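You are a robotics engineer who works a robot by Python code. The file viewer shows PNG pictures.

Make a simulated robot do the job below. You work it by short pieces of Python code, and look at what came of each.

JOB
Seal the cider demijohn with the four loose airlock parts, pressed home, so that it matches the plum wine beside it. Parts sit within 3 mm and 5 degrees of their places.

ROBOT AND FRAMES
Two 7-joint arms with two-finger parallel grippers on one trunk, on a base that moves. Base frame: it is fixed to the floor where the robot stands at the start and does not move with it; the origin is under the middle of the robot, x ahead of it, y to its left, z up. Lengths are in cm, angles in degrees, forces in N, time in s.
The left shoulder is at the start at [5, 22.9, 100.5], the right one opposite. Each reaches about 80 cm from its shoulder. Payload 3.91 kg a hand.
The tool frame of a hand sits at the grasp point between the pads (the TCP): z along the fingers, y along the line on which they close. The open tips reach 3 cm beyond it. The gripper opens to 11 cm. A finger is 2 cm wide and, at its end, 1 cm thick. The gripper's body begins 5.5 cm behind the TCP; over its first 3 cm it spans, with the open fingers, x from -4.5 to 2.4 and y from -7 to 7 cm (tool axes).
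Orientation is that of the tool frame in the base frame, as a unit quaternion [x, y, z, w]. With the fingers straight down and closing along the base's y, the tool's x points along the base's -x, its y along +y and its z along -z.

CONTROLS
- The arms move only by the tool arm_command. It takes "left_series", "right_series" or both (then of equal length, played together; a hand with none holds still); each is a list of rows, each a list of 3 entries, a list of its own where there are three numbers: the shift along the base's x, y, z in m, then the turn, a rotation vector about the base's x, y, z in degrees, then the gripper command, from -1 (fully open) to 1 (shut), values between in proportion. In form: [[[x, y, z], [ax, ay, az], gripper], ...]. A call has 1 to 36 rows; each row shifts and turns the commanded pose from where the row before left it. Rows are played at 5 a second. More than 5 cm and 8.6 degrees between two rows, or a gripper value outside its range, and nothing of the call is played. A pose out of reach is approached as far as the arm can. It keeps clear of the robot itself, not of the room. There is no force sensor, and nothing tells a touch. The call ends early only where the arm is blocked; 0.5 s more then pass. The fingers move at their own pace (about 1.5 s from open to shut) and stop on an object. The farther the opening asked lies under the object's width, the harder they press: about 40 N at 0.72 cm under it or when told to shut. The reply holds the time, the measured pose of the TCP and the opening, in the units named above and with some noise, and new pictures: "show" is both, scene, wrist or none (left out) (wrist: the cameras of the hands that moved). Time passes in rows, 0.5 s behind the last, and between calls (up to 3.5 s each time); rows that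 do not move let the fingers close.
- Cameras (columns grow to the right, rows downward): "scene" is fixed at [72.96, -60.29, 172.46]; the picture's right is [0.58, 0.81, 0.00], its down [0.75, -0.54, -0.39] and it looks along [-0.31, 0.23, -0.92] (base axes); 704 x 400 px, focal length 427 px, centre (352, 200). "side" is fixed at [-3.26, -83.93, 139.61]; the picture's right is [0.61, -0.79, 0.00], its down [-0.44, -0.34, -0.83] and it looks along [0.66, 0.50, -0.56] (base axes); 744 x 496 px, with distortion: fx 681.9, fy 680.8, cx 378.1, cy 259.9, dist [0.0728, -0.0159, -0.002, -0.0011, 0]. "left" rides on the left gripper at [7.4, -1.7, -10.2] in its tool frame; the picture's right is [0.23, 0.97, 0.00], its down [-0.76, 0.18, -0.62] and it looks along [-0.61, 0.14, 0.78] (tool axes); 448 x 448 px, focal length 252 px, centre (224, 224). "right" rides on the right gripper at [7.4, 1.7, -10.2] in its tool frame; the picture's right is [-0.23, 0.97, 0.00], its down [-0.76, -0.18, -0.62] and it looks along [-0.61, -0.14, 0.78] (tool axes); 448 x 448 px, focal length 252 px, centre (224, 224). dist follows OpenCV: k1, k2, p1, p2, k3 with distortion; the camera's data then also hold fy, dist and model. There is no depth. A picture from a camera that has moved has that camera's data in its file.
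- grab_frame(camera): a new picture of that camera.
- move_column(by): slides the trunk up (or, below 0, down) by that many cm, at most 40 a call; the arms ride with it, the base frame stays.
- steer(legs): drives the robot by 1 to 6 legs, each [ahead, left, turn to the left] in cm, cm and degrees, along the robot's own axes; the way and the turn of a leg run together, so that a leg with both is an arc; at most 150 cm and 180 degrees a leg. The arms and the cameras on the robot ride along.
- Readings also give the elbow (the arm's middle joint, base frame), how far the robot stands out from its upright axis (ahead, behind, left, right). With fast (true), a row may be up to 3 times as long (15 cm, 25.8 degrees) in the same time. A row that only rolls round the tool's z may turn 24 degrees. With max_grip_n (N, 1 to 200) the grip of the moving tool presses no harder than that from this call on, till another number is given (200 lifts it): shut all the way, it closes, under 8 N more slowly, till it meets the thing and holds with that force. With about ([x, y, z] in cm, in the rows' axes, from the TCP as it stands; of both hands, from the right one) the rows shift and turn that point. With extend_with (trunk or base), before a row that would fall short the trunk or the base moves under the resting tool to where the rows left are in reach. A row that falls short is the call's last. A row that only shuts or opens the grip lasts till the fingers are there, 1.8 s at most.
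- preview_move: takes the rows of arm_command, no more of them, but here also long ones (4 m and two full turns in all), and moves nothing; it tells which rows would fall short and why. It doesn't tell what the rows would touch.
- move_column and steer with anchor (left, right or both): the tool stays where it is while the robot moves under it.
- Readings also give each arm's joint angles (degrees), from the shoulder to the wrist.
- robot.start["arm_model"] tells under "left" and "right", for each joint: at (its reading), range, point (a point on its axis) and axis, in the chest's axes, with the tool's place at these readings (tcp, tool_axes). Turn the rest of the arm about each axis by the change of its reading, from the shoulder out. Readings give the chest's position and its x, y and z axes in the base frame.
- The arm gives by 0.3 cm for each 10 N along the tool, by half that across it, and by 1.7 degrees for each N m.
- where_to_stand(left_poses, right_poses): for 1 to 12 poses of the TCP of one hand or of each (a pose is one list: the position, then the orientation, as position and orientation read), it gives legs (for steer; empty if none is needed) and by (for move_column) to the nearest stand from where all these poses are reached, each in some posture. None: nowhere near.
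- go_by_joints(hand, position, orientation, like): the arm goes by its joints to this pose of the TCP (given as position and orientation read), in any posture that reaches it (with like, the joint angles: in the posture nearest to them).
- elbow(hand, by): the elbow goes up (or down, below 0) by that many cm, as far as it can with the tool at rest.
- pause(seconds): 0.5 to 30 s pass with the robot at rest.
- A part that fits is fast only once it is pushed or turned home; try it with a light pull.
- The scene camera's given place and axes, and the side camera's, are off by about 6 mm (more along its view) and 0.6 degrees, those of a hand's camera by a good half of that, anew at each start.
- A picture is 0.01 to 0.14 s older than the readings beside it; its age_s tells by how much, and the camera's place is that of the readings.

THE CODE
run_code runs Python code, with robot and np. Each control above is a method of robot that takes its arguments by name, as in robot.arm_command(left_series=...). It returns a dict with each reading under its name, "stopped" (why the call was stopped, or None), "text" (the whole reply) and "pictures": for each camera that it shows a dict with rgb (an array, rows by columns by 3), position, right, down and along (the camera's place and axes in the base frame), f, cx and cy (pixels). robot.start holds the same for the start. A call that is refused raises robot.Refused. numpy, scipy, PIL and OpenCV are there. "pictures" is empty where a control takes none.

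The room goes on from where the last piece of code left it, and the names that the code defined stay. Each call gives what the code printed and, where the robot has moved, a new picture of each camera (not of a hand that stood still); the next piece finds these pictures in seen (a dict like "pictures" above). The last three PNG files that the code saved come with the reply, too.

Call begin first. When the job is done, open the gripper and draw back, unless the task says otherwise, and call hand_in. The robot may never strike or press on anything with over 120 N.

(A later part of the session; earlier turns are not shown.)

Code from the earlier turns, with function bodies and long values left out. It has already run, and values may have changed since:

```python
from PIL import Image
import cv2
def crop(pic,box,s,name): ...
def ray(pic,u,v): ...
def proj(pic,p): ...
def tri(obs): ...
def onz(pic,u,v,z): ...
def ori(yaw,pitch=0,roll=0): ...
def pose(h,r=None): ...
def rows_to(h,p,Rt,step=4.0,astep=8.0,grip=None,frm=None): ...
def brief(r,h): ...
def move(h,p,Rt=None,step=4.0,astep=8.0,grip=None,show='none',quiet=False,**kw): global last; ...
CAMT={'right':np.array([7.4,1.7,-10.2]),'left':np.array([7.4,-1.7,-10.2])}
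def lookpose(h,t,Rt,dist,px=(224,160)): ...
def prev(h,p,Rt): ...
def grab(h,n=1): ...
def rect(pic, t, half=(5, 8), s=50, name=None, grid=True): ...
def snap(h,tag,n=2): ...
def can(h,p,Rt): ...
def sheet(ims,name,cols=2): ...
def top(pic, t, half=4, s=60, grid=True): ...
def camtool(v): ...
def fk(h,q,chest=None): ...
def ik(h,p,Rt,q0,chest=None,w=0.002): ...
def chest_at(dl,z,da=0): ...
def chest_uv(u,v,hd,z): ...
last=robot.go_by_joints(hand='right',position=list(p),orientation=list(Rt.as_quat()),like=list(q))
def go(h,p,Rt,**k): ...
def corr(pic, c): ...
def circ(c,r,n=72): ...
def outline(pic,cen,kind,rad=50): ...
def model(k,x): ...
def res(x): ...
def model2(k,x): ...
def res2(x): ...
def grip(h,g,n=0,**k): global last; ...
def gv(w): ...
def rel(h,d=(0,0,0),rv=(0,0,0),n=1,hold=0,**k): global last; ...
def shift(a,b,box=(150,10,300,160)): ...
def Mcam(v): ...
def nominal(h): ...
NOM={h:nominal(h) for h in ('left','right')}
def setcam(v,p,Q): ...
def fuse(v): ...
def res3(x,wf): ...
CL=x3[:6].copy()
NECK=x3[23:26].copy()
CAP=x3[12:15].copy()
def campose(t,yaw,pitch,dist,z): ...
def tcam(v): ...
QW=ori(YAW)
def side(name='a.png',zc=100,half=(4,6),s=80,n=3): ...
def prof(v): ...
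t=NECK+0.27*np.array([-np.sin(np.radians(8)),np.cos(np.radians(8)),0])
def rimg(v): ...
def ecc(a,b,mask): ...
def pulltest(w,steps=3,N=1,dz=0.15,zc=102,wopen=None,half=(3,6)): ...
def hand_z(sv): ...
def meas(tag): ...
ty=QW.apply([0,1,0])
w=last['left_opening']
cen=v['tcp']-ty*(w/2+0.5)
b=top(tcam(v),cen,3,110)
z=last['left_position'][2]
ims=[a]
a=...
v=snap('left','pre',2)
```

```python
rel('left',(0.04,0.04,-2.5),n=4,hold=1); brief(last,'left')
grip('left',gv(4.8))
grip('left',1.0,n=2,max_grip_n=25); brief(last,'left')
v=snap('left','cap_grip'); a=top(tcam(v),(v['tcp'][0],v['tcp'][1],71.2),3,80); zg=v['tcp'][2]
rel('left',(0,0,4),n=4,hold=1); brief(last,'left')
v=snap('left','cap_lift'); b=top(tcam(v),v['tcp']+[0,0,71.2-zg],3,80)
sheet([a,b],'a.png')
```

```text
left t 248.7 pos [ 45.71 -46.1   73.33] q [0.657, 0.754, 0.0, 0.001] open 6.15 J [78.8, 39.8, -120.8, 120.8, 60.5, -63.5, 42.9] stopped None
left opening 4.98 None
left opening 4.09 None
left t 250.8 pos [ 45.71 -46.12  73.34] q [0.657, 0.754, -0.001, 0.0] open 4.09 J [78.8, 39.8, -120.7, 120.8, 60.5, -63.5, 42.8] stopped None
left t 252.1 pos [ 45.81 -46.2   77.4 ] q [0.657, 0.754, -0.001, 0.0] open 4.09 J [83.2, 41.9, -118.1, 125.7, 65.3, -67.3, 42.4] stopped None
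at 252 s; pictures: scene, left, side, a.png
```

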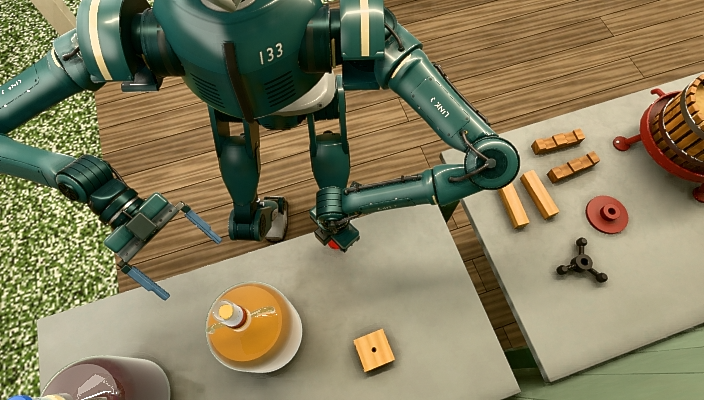

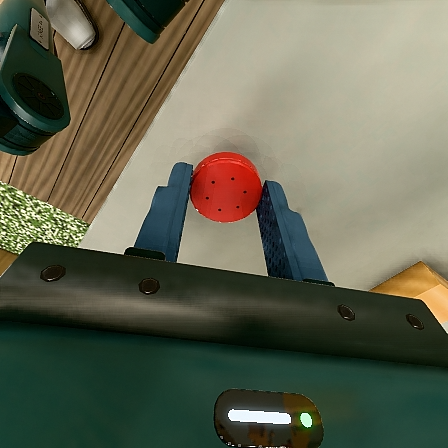

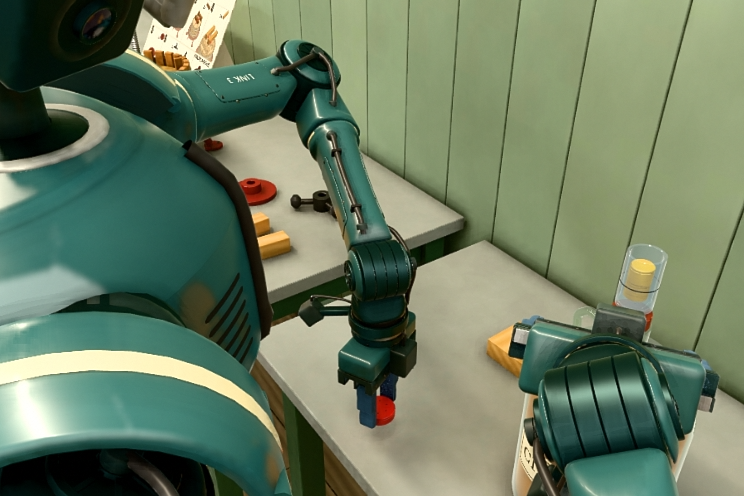

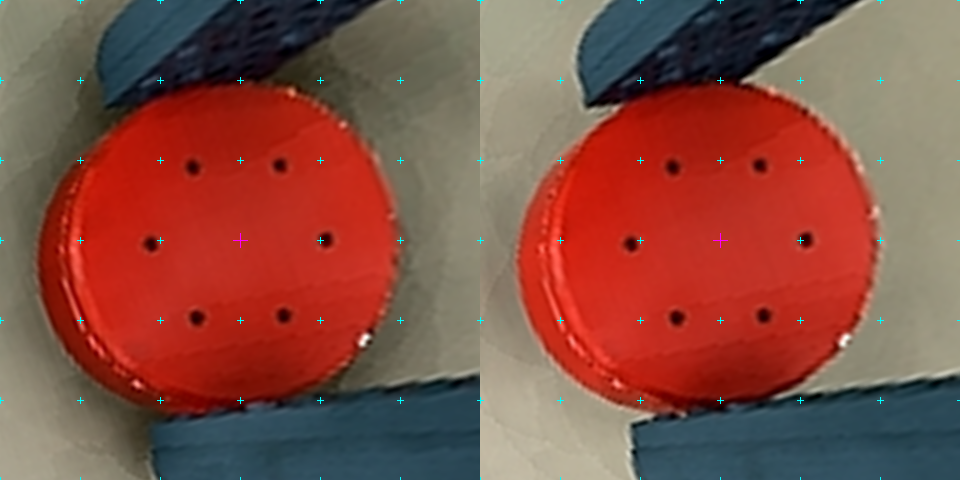

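```python
go('left',(48,-46,95),QW)
go('left',(53,-49,113),QW)
go('left',(NECK[0],NECK[1],113),QW,step=3)
go('left',(NECK[0],NECK[1],109.1),QW,step=1)
sv,a=side(None,105,(3,4),80,n=4)
v=snap('left','over',3); print(v['tcp'],(v['Q']*QW.inv()).as_rotvec(degrees=True))
b=top(tcam(v),(v['tcp'][0],v['tcp'][1],101.85),3.5,100)
sheet([a,b],'a.png')
```

```text
left t 253.6 pos [ 47.97 -45.93  95.24] q [0.656, 0.755, 0.004, 0.001] open 4.09 J [106.9, 49.9, -103.8, 132.4, 97.3, -82.6, 33.1] stopped None
left t 255.1 pos [ 52.98 -48.75 112.91] q [0.656, 0.755, 0.001, -0.001] open 4.09 J [121.5, 43.8, -91.5, 108.0, 118.2, -102.0, 19.2] stopped None
left t 257.2 pos [ 52.93 -71.62 112.91] q [0.656, 0.755, -0.002, 0.003] open 4.09 J [114.5, 0.9, -93.3, 55.8, 112.0, -101.0, 8.7] stopped None
left t 258.4 pos [ 53.16 -71.43 109.12] q [0.655, 0.755, -0.004, -0.001] open 4.09 J [112.0, 3.1, -95.8, 60.6, 111.7, -96.7, 10.2] stopped None
[ 53.16 -71.43 109.12] [-0.271  0.387  0.113]
at 258 s; pictures: scene, left, side, a.png
```

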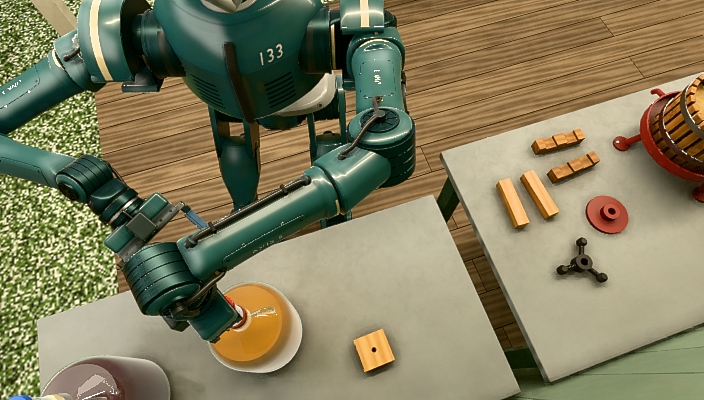

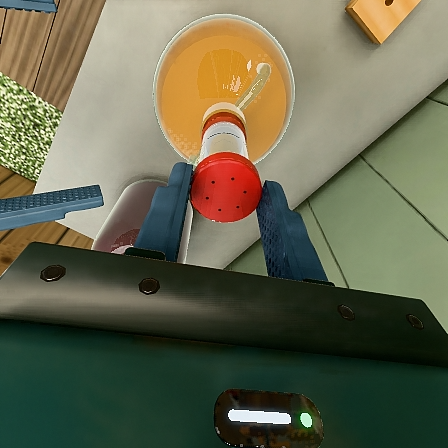

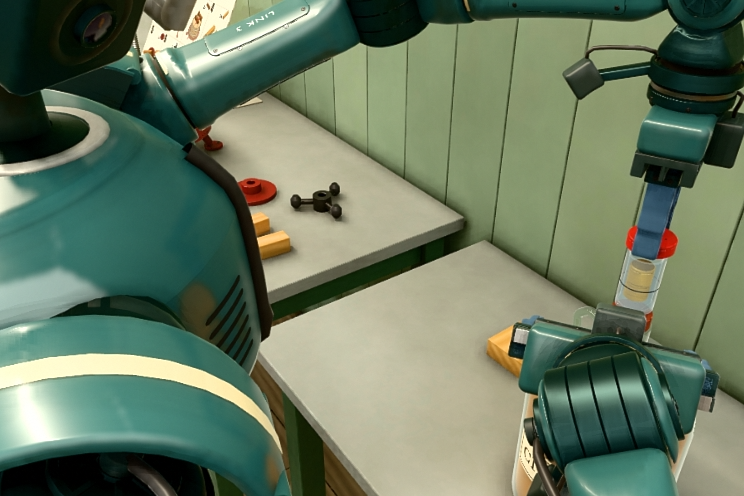

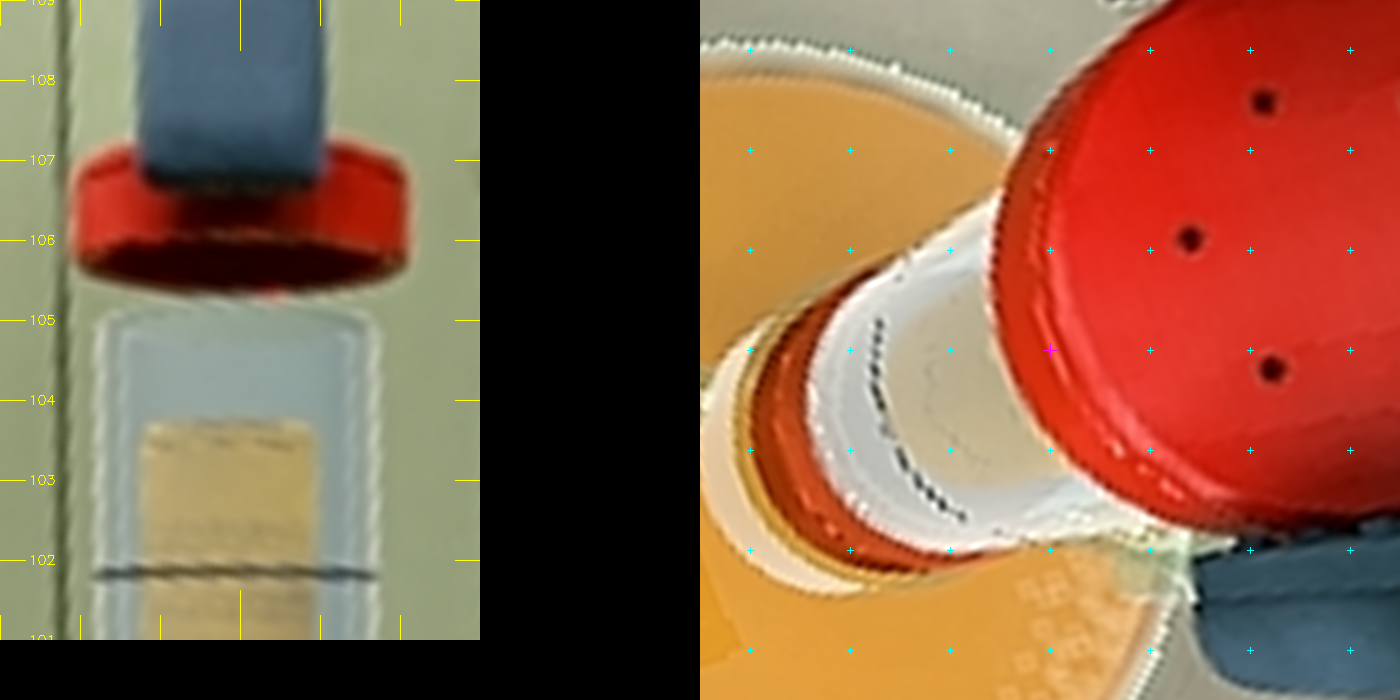

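```python
def toolimg(v,s=5,box=(180,95,275,230)):
    vc=tcam(v); im=cv2.resize(v['rgb'][box[1]:box[3],box[0]:box[2]],None,fx=s*1.4,fy=s*1.4,interpolation=cv2.INTER_CUBIC); s=s*1.4
    for z,r_ in [(99.25,1.76),(101.85,1.76),(105,1.76),(98.3,1.89)]:
        c=v['tcp']+v['Q'].apply([0,0,v['tcp'][2]-z])
        for u,w in proj(vc,circ(c,r_,48)): cv2.circle(im,(int((u-box[0])*s),int((w-box[1])*s)),1,(0,0,255),-1)
    return im
def edge_off(v):
    # offset of the body along the closing line, from its two outline edges
    vc=tcam(v); out=[]
    for z in (100.0,100.6,101.2):
        c=v['tcp']+v['Q'].apply([0,0,v['tcp'][2]-z]); d=c-vc['position']; e=np.cross(d,[0,0,1]); e/=np.linalg.norm(e)
        if e@ty<0: e=-e
        a=np.arange(-2.4,2.4,0.02); uv=proj(vc,c+a[:,None]*e).astype(np.float32)
        px=cv2.remap(v['rgb'],uv[None,:,0]-0.5,uv[None,:,1]-0.5,cv2.INTER_CUBIC)[0].astype(float)
        out.append(px)
    return a,out
rel('left',(0,0.06,-0.35),n=2,hold=1); brief(last,'left')
v=snap('left','over',3)
sv,a=side(None,105,(3,4),80,n=4)
sheet([a,toolimg(v)],'a.png')
```

```text
left t 259.0 pos [ 53.16 -71.22 108.82] q [0.655, 0.755, -0.004, -0.001] open 4.09 J [111.8, 3.5, -95.9, 61.5, 111.6, -96.3, 10.6] stopped None
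at 259 s; pictures: scene, left, side, a.png
```

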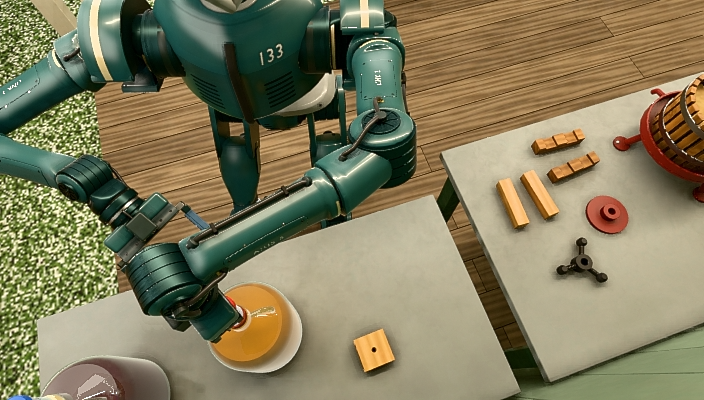

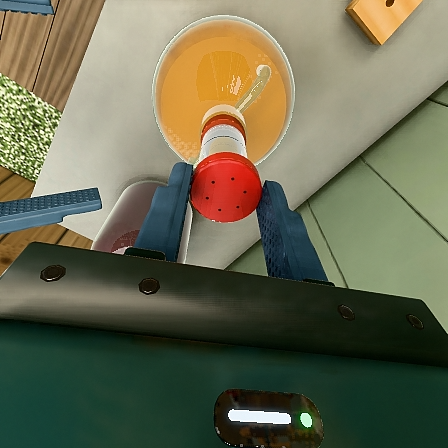

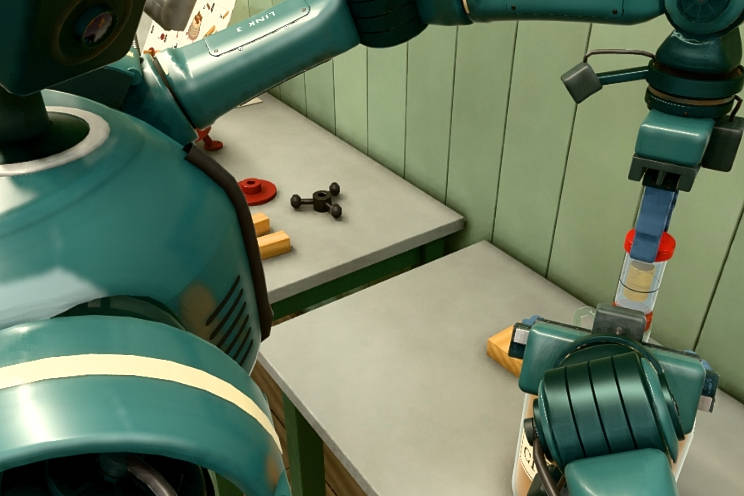

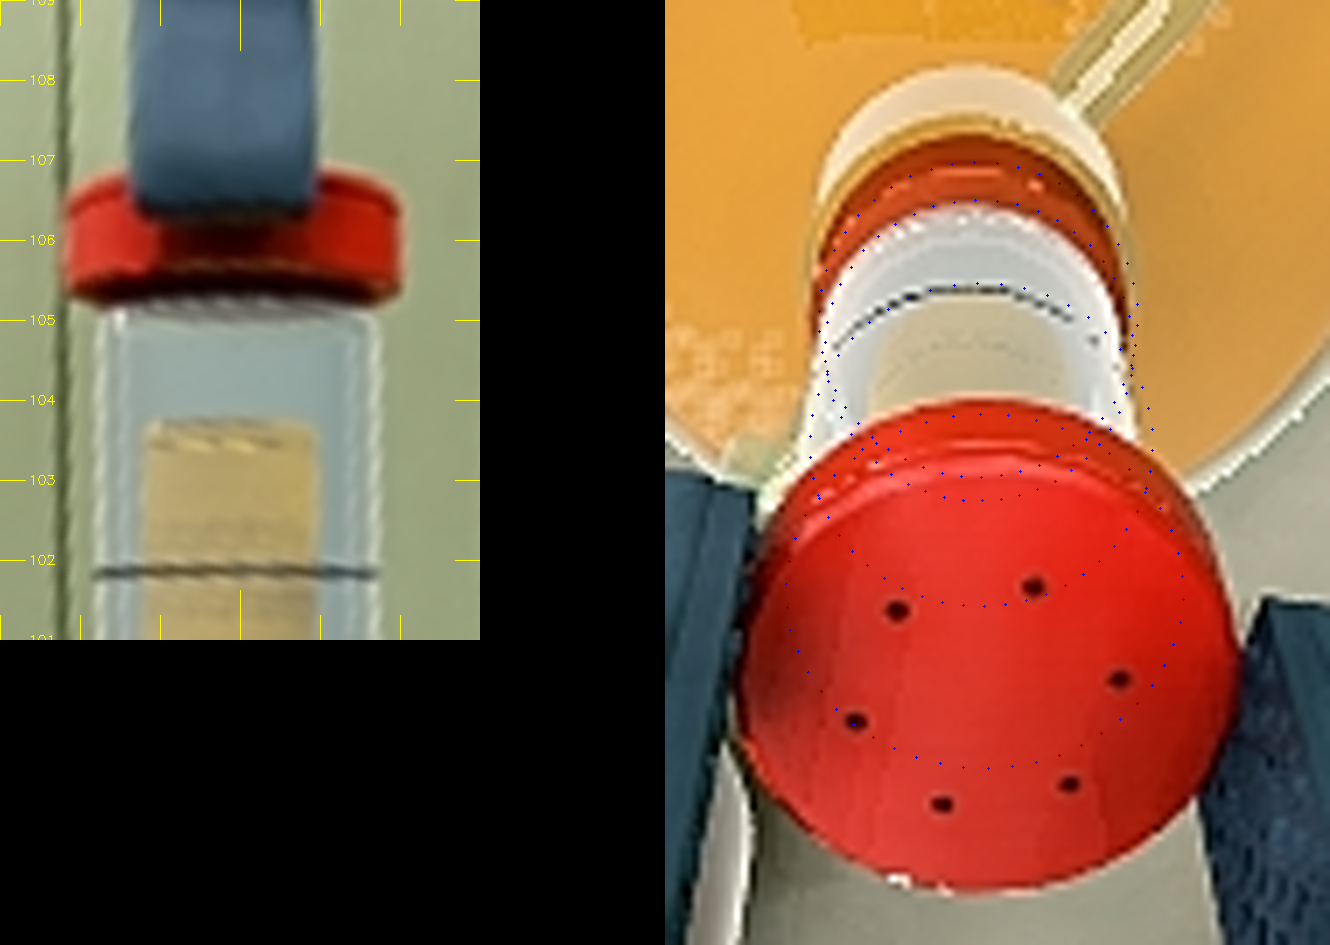

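```python
rel('left',(-0.1,-0.04,0),n=1,hold=2); brief(last,'left')
v=snap('left','over',2); c=toolimg(v,3.5)
ims=[side(None,104.5,(3,4),70)[1]]
for dz in (0.55,0.45):
    z0=last['left_position'][2]
    rel('left',(0,0,-dz),n=4,hold=1); brief(last,'left')
    ims.append(side(None,104.5,(3,4),70)[1])
sheet(ims+[c],'a.png',4)
```

```text
left t 259.8 pos [ 53.04 -71.32 108.78] q [0.656, 0.755, -0.004, -0.001] open 4.09 J [111.7, 3.4, -95.8, 61.5, 111.5, -96.3, 10.7] stopped None
left t 260.9 pos [ 53.06 -71.23 108.21] q [0.655, 0.755, -0.003, -0.002] open 4.09 J [111.2, 3.6, -96.0, 62.1, 111.2, -95.8, 11.0] stopped None
left t 262.1 pos [ 53.16 -71.2  107.87] q [0.656, 0.755, -0.002, -0.002] open 4.09 J [110.8, 3.7, -96.1, 62.5, 110.9, -95.4, 11.2] stopped None
at 262 s; pictures: scene, left, side, a.png
```

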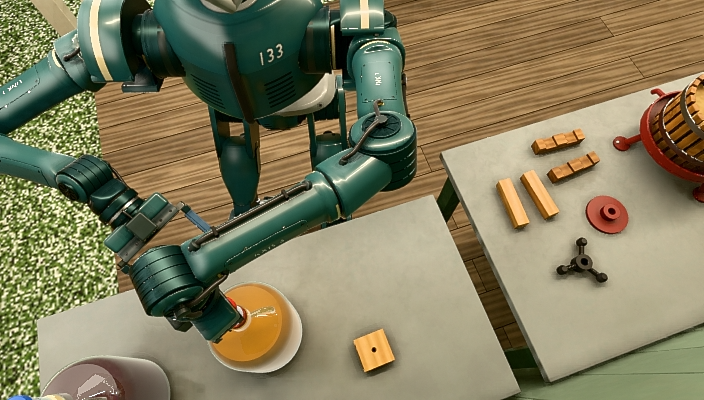

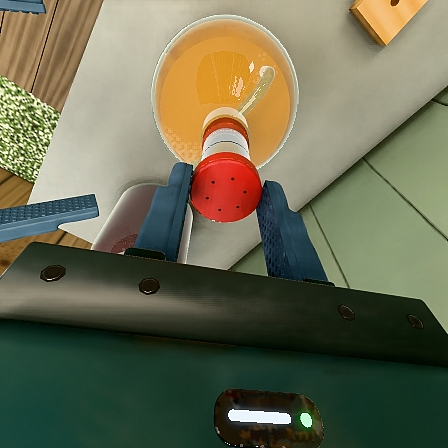

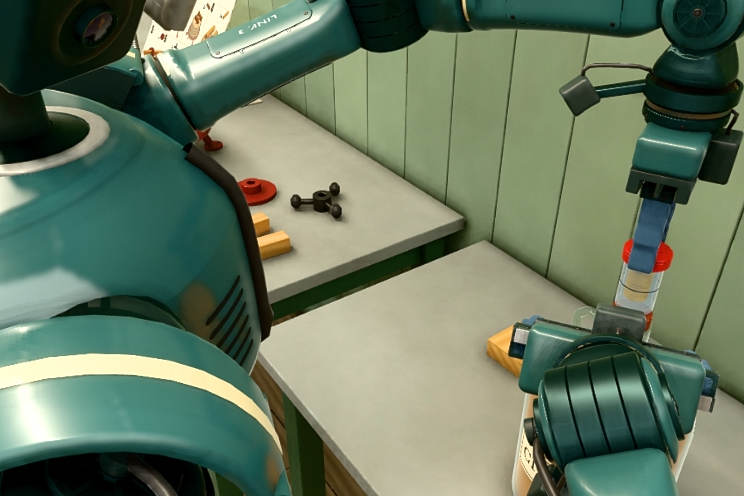

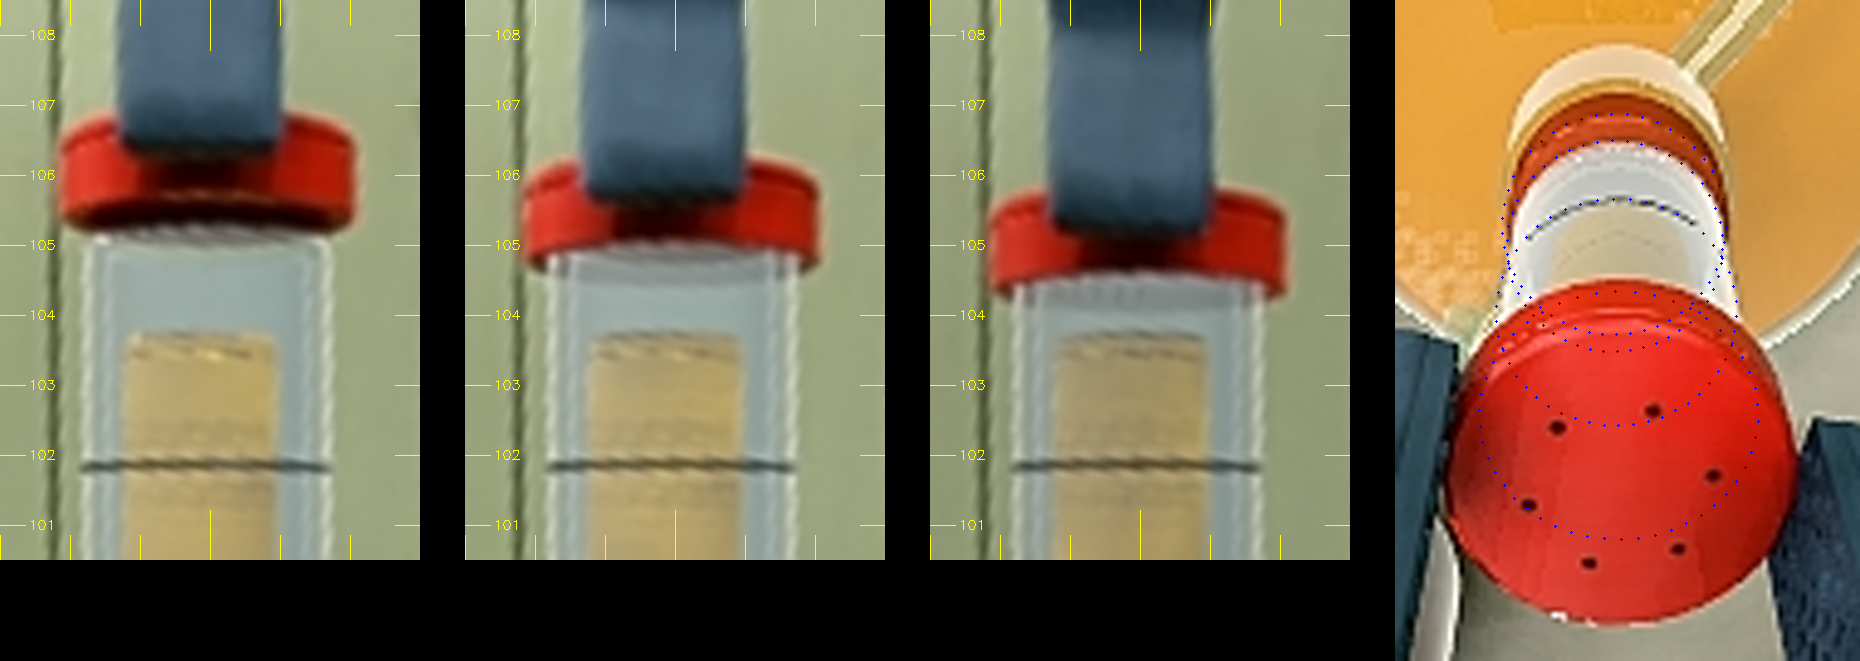

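```python
def capz(sv):
    im=rect(sv,(t[0],t[1],103),(3,7),50,grid=False).astype(float); z=110-np.arange(im.shape[0])/50
    red=im[...,0]-im[...,1]; out=[]
    for sl in (slice(48,56),slice(240,248)):
        col=red[:,sl].mean(1); m=(col>0.5*col[z>103].max())&(z>103); out.append((round(z[m].min(),2),round(z[m].max(),2)))
    return [tuple(map(float,o)) for o in out]
def meas2(tag):
    sv,a=side(None,101.5,(3,6),45,n=2); print(tag,last['left_position'],last['left_opening'],prof(sv),'cap',capz(sv)); return a
grip('left',1.0,n=1,max_grip_n=40)
rel('left',(0,0,-0.35),n=3,hold=2); ims=[meas2('seat')]
rel('left',(0,0,-1.1),n=6,hold=5); ims.append(meas2('press'))
rel('left',(0,0,1.1),n=6,hold=8); ims.append(meas2('neutral'))
for i in range(2):
    rel('left',(0,0,0.17),n=2,hold=5); ims.append(meas2('pull %.2f'%(0.17*(i+1))))
rel('left',(0,0,0),n=8); ims.append(meas2('wait'))
sheet(ims,'a.png',6)
```

```text
left opening 4.07 None
seat [53.07, -71.22, 107.51] 4.07 {'line': 101.83, 'bung': 98.36} cap [(104.18, 105.34), (104.2, 105.34)]
press [53.04, -71.21, 107.47] 4.07 {'line': 101.75, 'bung': 98.3} cap [(104.1, 105.18), (104.1, 105.32)]
neutral [53.12, -71.25, 107.51] 4.07 {'line': 101.85, 'bung': 98.36} cap [(104.22, 105.36), (104.18, 105.34)]
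pull 0.17 [53.14, -71.34, 107.66] 4.07 {'line': 101.94, 'bung': 98.46} cap [(104.32, 105.44), (104.26, 105.48)]
pull 0.34 [53.26, -71.46, 107.81] 4.07 {'line': 102.16, 'bung': 98.66} cap [(104.54, 105.66), (104.5, 105.66)]
wait [53.26, -71.46, 107.81] 4.07 {'line': 102.16, 'bung': 98.68} cap [(104.54, 105.66), (104.5, 105.64)]
at 274 s; pictures: scene, side, a.png
```

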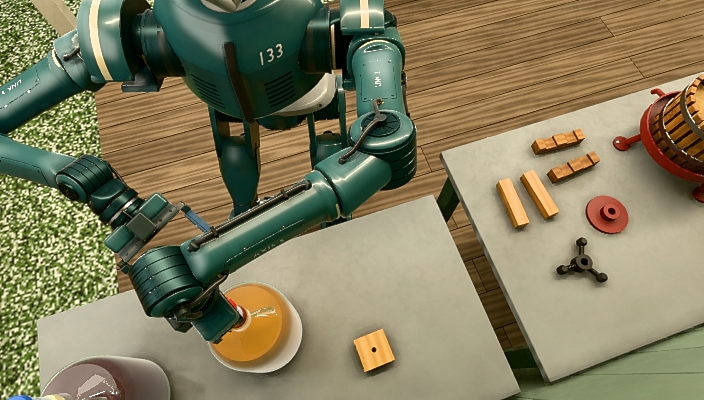

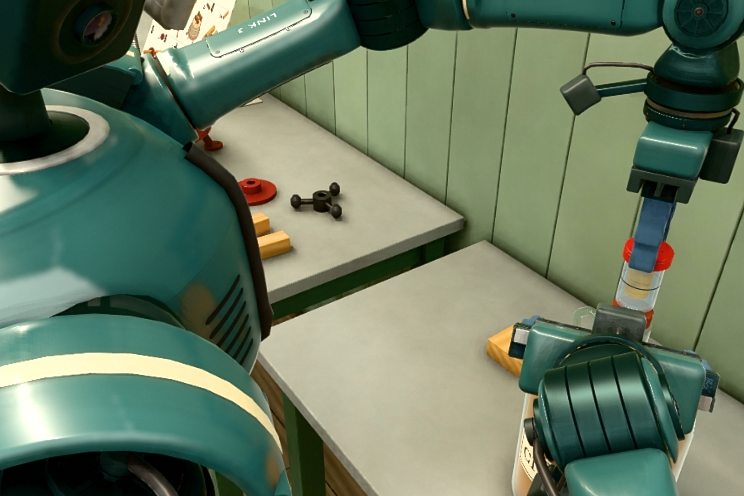

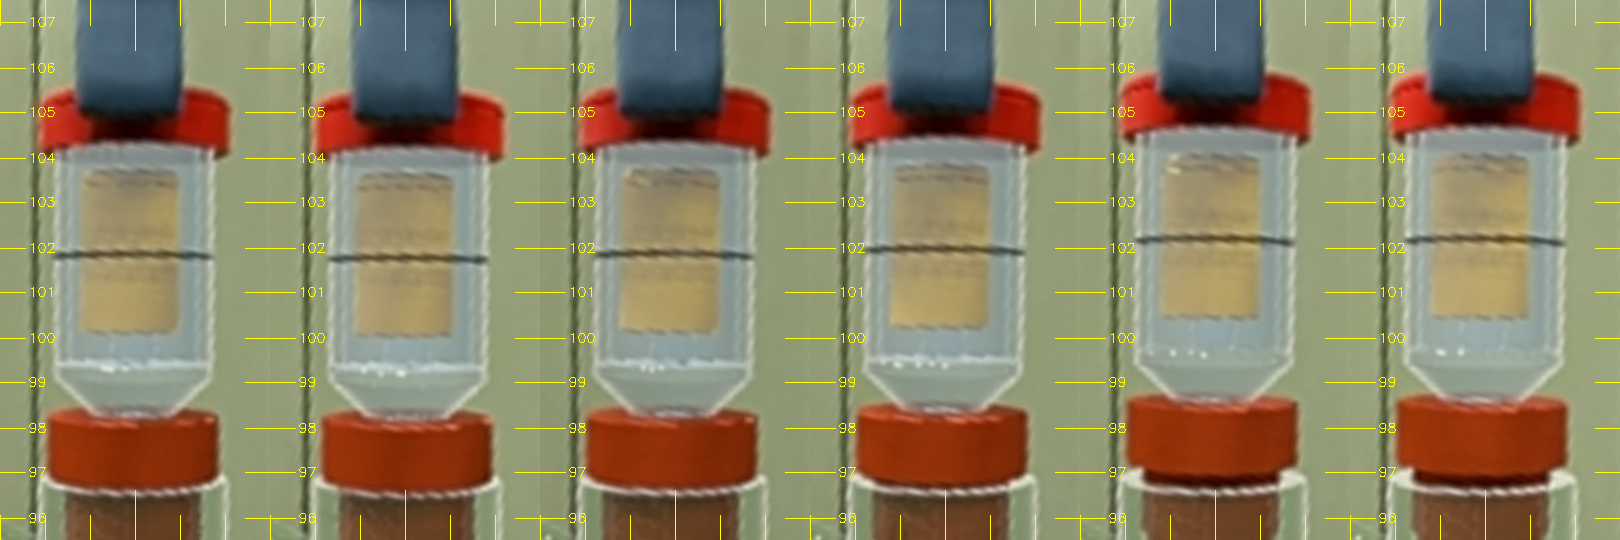

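```python
rel('left',(-0.05,0.05,-0.34),n=3,hold=1); meas2('seat')
rel('left',(0,0,-0.9),n=5,hold=3); meas2('press')
rel('left',(0,0,0.7),n=4,hold=1)
grip('left',gv(5.6)); ims=[meas2('released')]
rel('left',(0,0,2.2),n=3,hold=1); brief(last,'left')
grip('left',gv(0.8))
v=snap('left','x',2); b=top(tcam(v),(v['tcp'][0],v['tcp'][1],105.35),3,80)
ims.append(meas2('above'))
sheet(ims+[b],'a.png',3)
```

```text
seat [53.06, -71.42, 107.61] 4.07 {'line': 101.84, 'bung': 98.36} cap [(104.22, 105.34), (104.18, 105.34)]
press [53.02, -71.38, 107.59] 4.07 {'line': 101.79, 'bung': 98.34} cap [(104.14, 105.26), (104.16, 105.32)]
left opening 5.55 None
released [52.99, -71.23, 107.31] 5.55 {'line': 101.81, 'bung': 98.34} cap [(104.18, 105.36), (104.18, 105.3)]
left t 279.1 pos [ 52.9  -71.24 109.56] q [0.655, 0.755, 0.0, -0.001] open 5.55 J [112.1, 3.0, -95.2, 61.0, 111.4, -97.4, 10.8] stopped None
left opening 0.84 None
above [52.89, -71.23, 109.58] 0.84 {'line': 101.83, 'bung': 98.36} cap [(104.2, 105.38), (104.16, 105.34)]
at 280 s; pictures: scene, left, side, a.png
```

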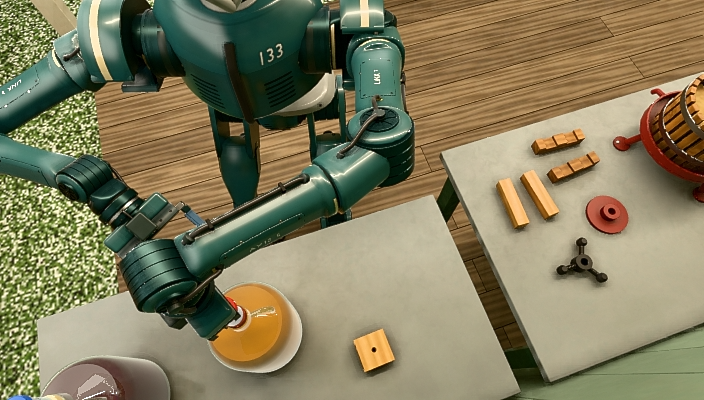

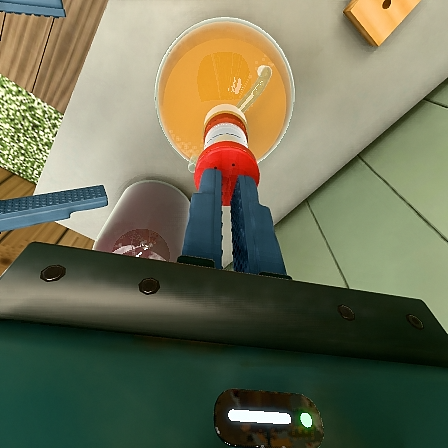

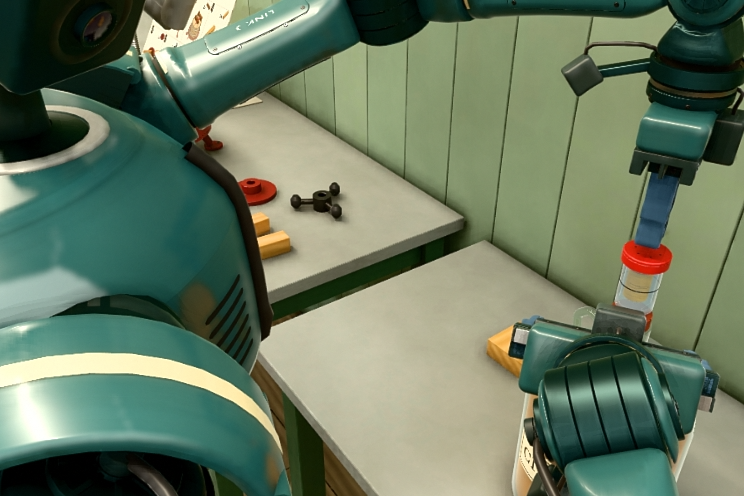

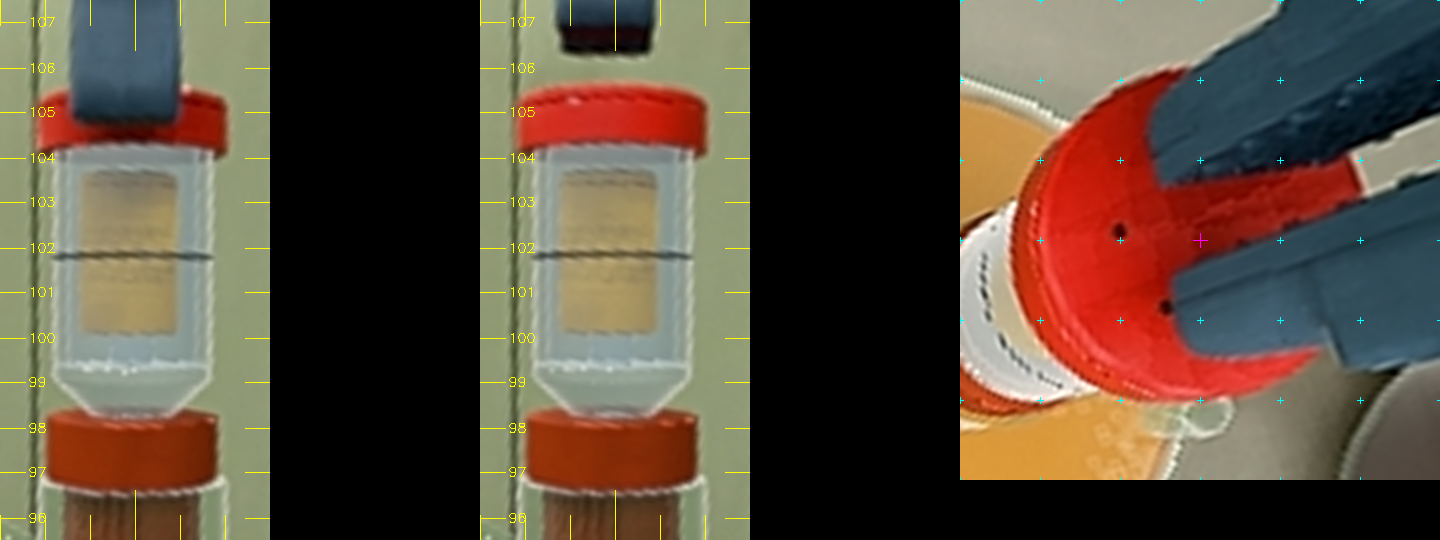

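```python
rel('left',(0.15,-0.12,-0.9),n=3,hold=1); ims=[meas2('near')]
rel('left',(0,0,-1.4),n=8,hold=5); ims.append(meas2('press'))
rel('left',(0,0,1.6),n=8,hold=0); 
rel('left',(0,0,3),n=3,hold=1); ims.append(meas2('off'))
sv,a=side('b.png',101,(3.5,6.5),80,n=5); FINAL0=sv
sheet(ims,'a.png',3)
```

```text
near [53.2, -71.33, 108.56] 0.84 {'line': 101.83, 'bung': 98.36} cap [(104.2, 105.36), (104.16, 105.34)]
press [53.05, -71.36, 108.33] 0.84 {'line': 101.76, 'bung': 98.28} cap [(104.08, 105.24), (104.14, 105.3)]
off [53.13, -71.37, 111.88] 0.84 {'line': 101.82, 'bung': 98.34} cap [(104.2, 105.36), (104.16, 105.32)]
at 287 s; pictures: scene, left, side, b.png, a.png
```

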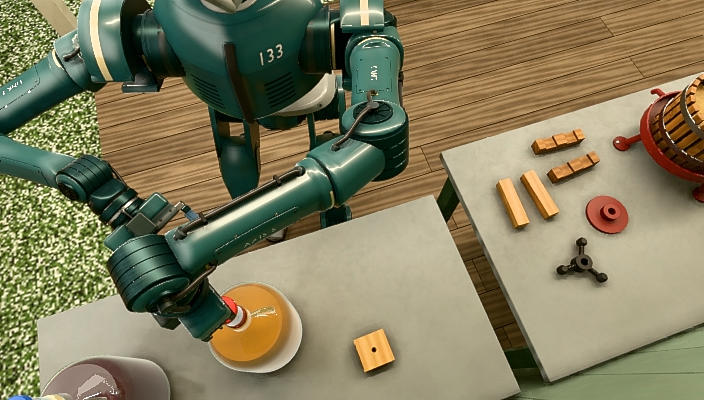

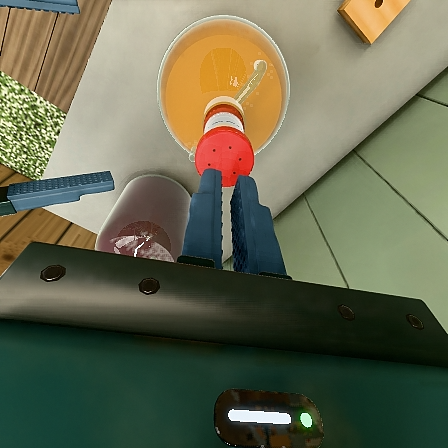

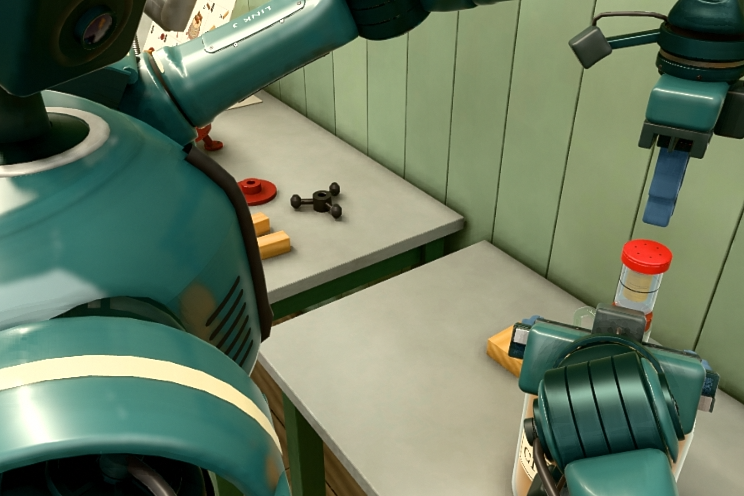

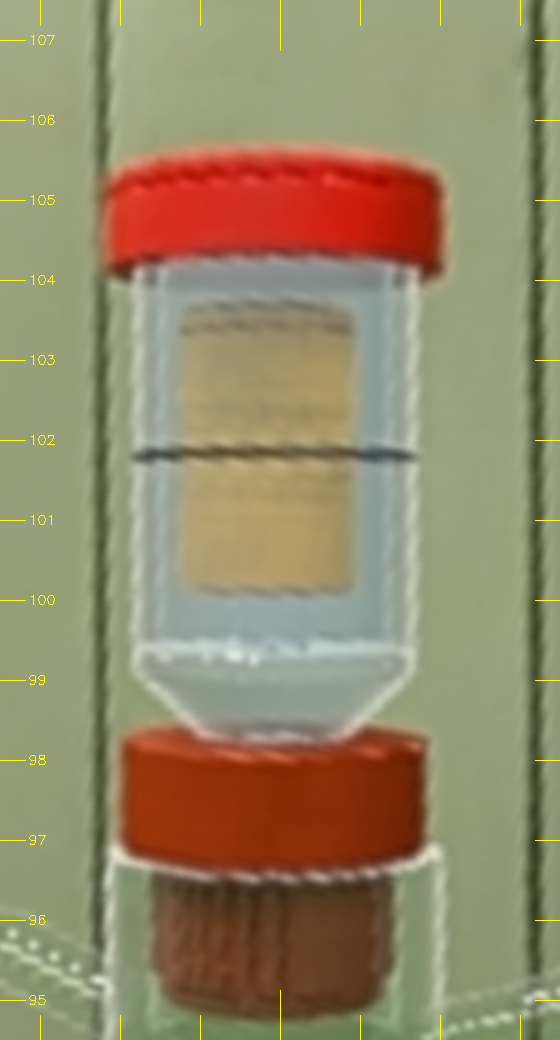

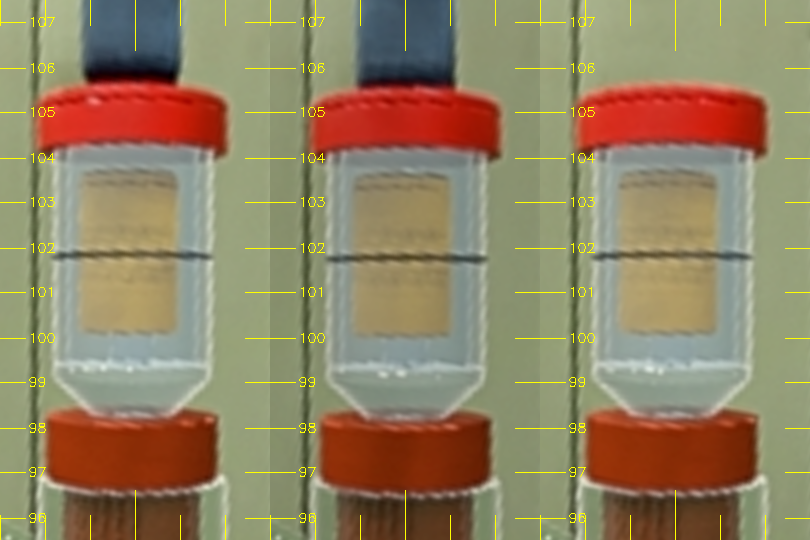

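```python
rel('left',(0,0,3),n=1)
go('left',(52,-52,115),QW,grip=-1.0,max_grip_n=40)
Rl=ori(-82-8,55); d=np.array([np.cos(np.radians(-82)),np.sin(np.radians(-82)),0]); c=NECK-28*d; c[2]=100.5
pl=c-Rl.apply(CAMT['left']); print(pl)
q,e=ik('left',pl,Rl,np.array(last['left_joint angles'])); print(q.round(),e,fk('left',q)[2][[3,5]])
if go('left',(pl[0],pl[1]+2,111),ori(-88,40)): go('left',pl,Rl,step=2.5)
print(last['left_elbow'])
LS0=corr(fuse(snap('left','lside',3)),CL)
rect(LS0,(NECK[0],NECK[1],101),(6,7),60,'a.png');
```

```text
left t 288.9 pos [ 51.75 -52.17 115.28] q [0.655, 0.756, 0.001, 0.001] open 10.99 J [123.1, 36.6, -90.5, 101.6, 120.3, -102.9, 20.8] stopped None
[ 50.894 -56.244 100.711]
[ 90.  65. -92. 135.  68. -36.  25.] 0.002611080334088073 [[ 56.519 -11.157 112.411]
 [ 50.896 -40.681 111.612]]
left t 290.5 pos [ 50.98 -54.34 110.81] q [0.655, 0.674, -0.239, 0.245] open 10.99 J [110.7, 58.9, -85.1, 128.0, 99.9, -62.7, 19.8] stopped None
left t 292.0 pos [ 51.1  -55.88 100.94] q [0.628, 0.628, -0.324, 0.327] open 10.99 J [90.5, 65.1, -92.2, 135.1, 68.6, -36.4, 24.8] stopped None
[56.37, -10.87, 112.74]
at 292 s; pictures: scene, left, side, a.png
```

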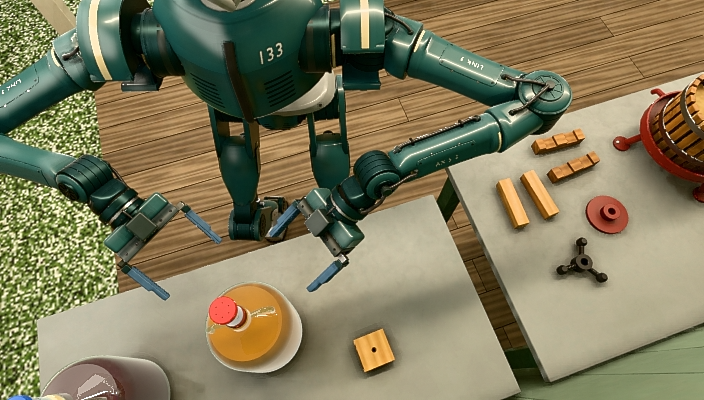

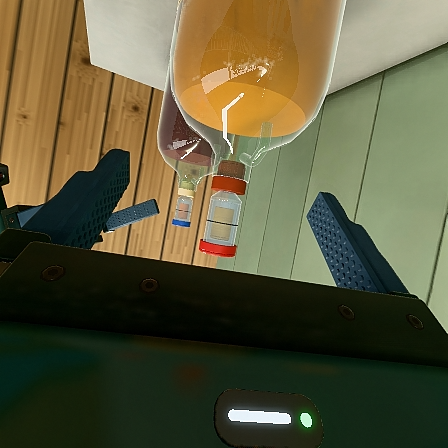

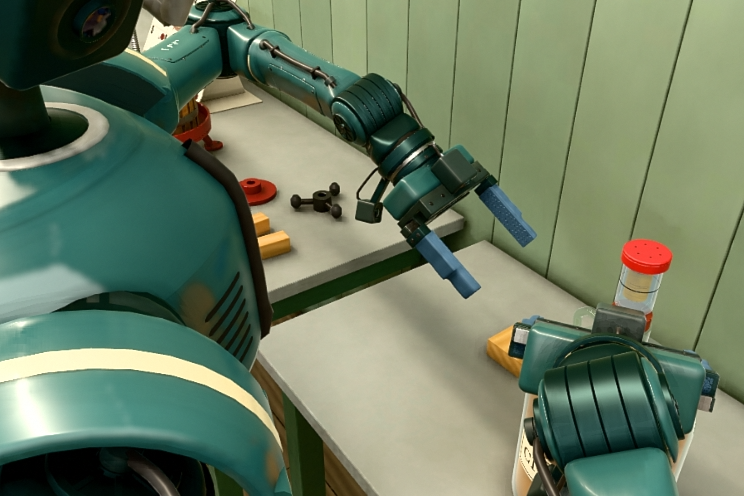

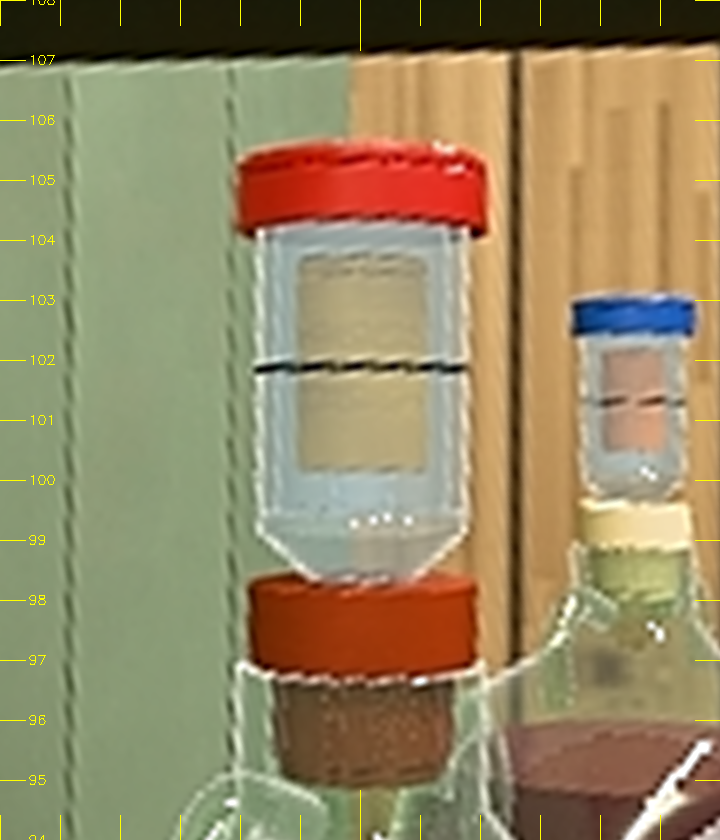

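```python
F=np.array([np.cos(np.radians(8)),np.sin(np.radians(8)),0]); Lf=np.array([-F[1],F[0],0]); QR=ori(8,62)
def rp(f,z,l=0): return np.array([NECK[0],NECK[1],0])+f*F+l*Lf+[0,0,z]
def lside(zc=99,half=(5,5),s=60,n=2):
    v=snap('left','lside',n); v=setcam(v,LS0['position'],Mcam(LS0)); return v,rect(v,(NECK[0],NECK[1],zc),half,s)
go('right',rp(-10,101.5),QR,step=2,grip=gv(5.8))
go('right',rp(-6,99.6),QR,step=1.5)
print(last['right_elbow'])
v,a=lside(100,(8,7),45)
rv=snap('right','rg',2)
b=np.array(Image.fromarray(rv['rgb']).crop((130,110,320,290)).rotate(180).resize((665,630),Image.LANCZOS))
sheet([a,b],'a.png')
```

```text
right t 292.8 pos [ 43.22 -72.78 101.36] q [-0.061, 0.854, 0.04, 0.515] open 5.74 J [59.8, 55.7, -62.4, 135.6, -137.2, 51.3, -138.3] stopped None
right t 293.8 pos [ 47.21 -72.03  99.56] q [-0.062, 0.856, 0.037, 0.512] open 5.74 J [59.6, 47.8, -64.9, 128.4, -141.2, 51.8, -139.3] stopped None
[7.08, -91.77, 102.29]
at 294 s; pictures: scene, right, side, a.png
```

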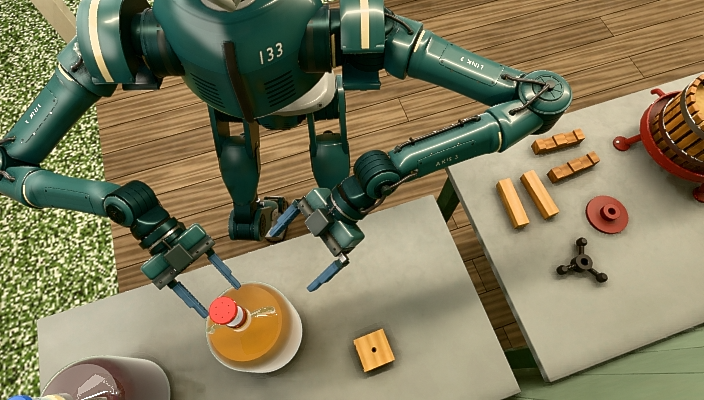

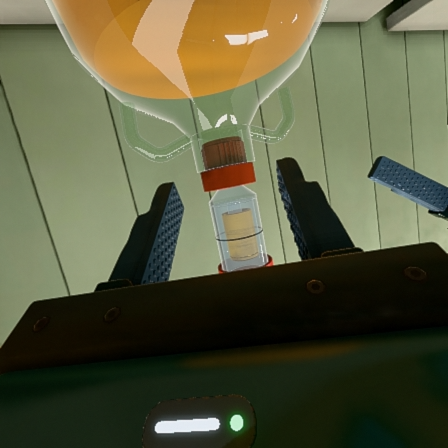

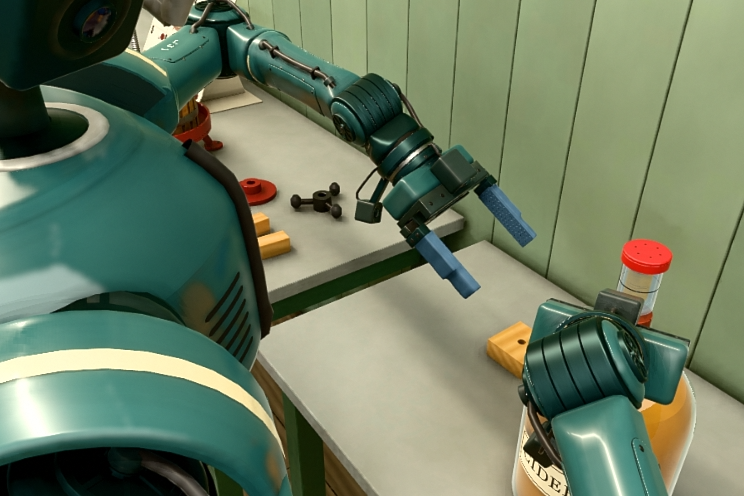

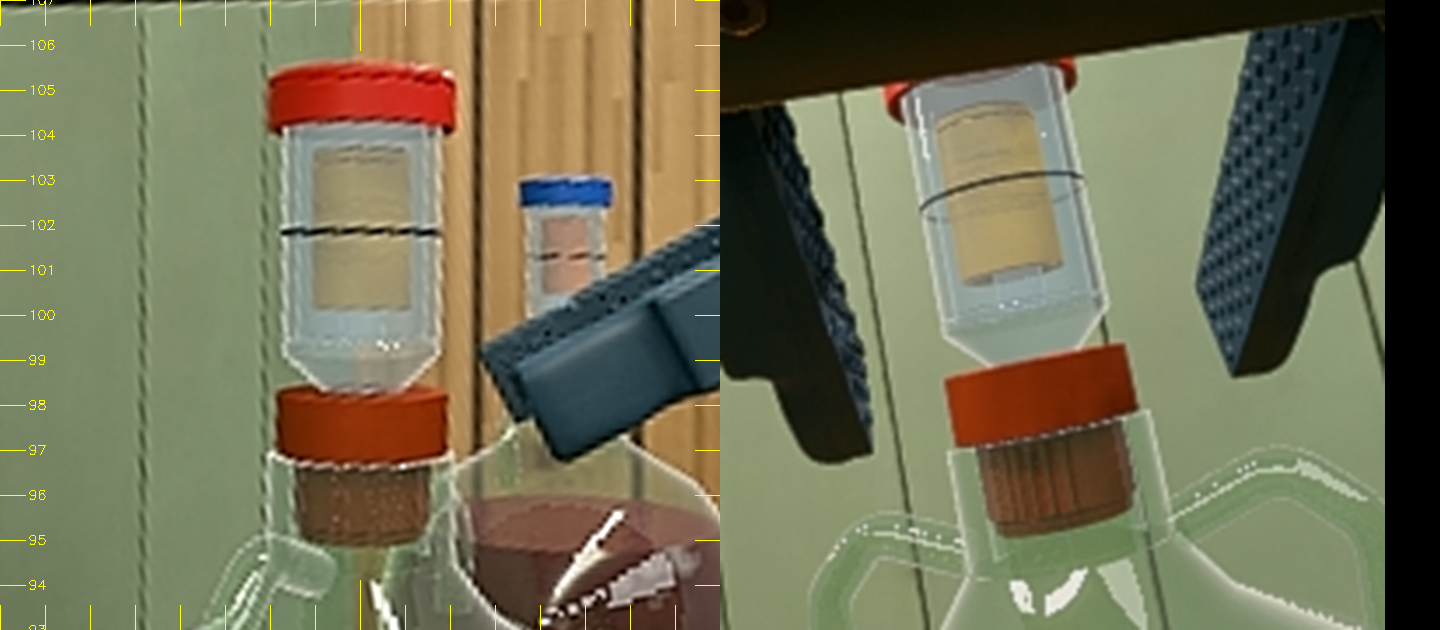

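```python
TR=setcam(rv,*NOM['right'])
cs=[onz(TR,u,v_,3.0) for u,v_ in [(276.6,160.9),(173.1,182.6),(183.7,207.7)]]; print(cs)
YB=(cs[0][1]+cs[1][1])/2; print('bias y',YB)
def flange_off(rv):
    # flange centre along the tool's y, from its two outline edges
    tt,Qc=NOM['right']; vc=setcam(rv,rv['tcp']+rv['Q'].apply(tt+[0,-YB,0]),rv['Q']*Qc)
    c=np.array([NECK[0],NECK[1],97.6]); d=c-vc['position']; d[2]=0; d/=np.linalg.norm(d); e=np.array([-d[1],d[0],0])
    a=np.arange(-2.7,2.7,0.01); out=[]
    for dz in (-0.25,0,0.25):
        uv=proj(vc,c+[0,0,dz]+a[:,None]*e).astype(np.float32)
        px=cv2.remap(rv['rgb'].astype(np.float32),uv[None,:,0]-0.5,uv[None,:,1]-0.5,cv2.INTER_LINEAR)[0]
        m=(px[:,0]-px[:,1])/(px[:,0]+px[:,1]+20)>0.15; out.append((a[m].min(),a[m].max()))
    o=np.mean(out,0); cen=c+e*o.mean(); return rv['Q'].inv().apply(cen-rv['tcp']).round(3),round(o[1]-o[0],2)
off=flange_off(rv); print(off)
rel('right',F*2.2+Lf*off[0][1]+[0,0,-0.1],n=3,hold=1); brief(last,'right')
rv=snap('right','rg',2); off=flange_off(rv); print(off)
v,a=lside(100,(8,7),45)
b=np.array(Image.fromarray(rv['rgb']).crop((130,110,320,290)).rotate(180).resize((665,630),Image.LANCZOS))
sheet([a,b],'a.png')
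```

```text
[array([0.94, 3.3 , 3.  ]), array([ 0.95, -2.79,  3.  ]), array([-0.91, -2.77,  3.  ])]
bias y 0.2549999999999999
(array([-1.074, -0.112,  6.145]), np.float64(3.79))
right t 294.8 pos [ 49.38 -71.93  99.69] q [-0.062, 0.857, 0.036, 0.511] open 5.74 J [60.9, 44.0, -65.6, 124.2, -141.0, 52.0, -140.2] stopped None
(array([ 0.056, -0.014,  4.292]), np.float64(3.77))
at 295 s; pictures: scene, right, side, a.png
```

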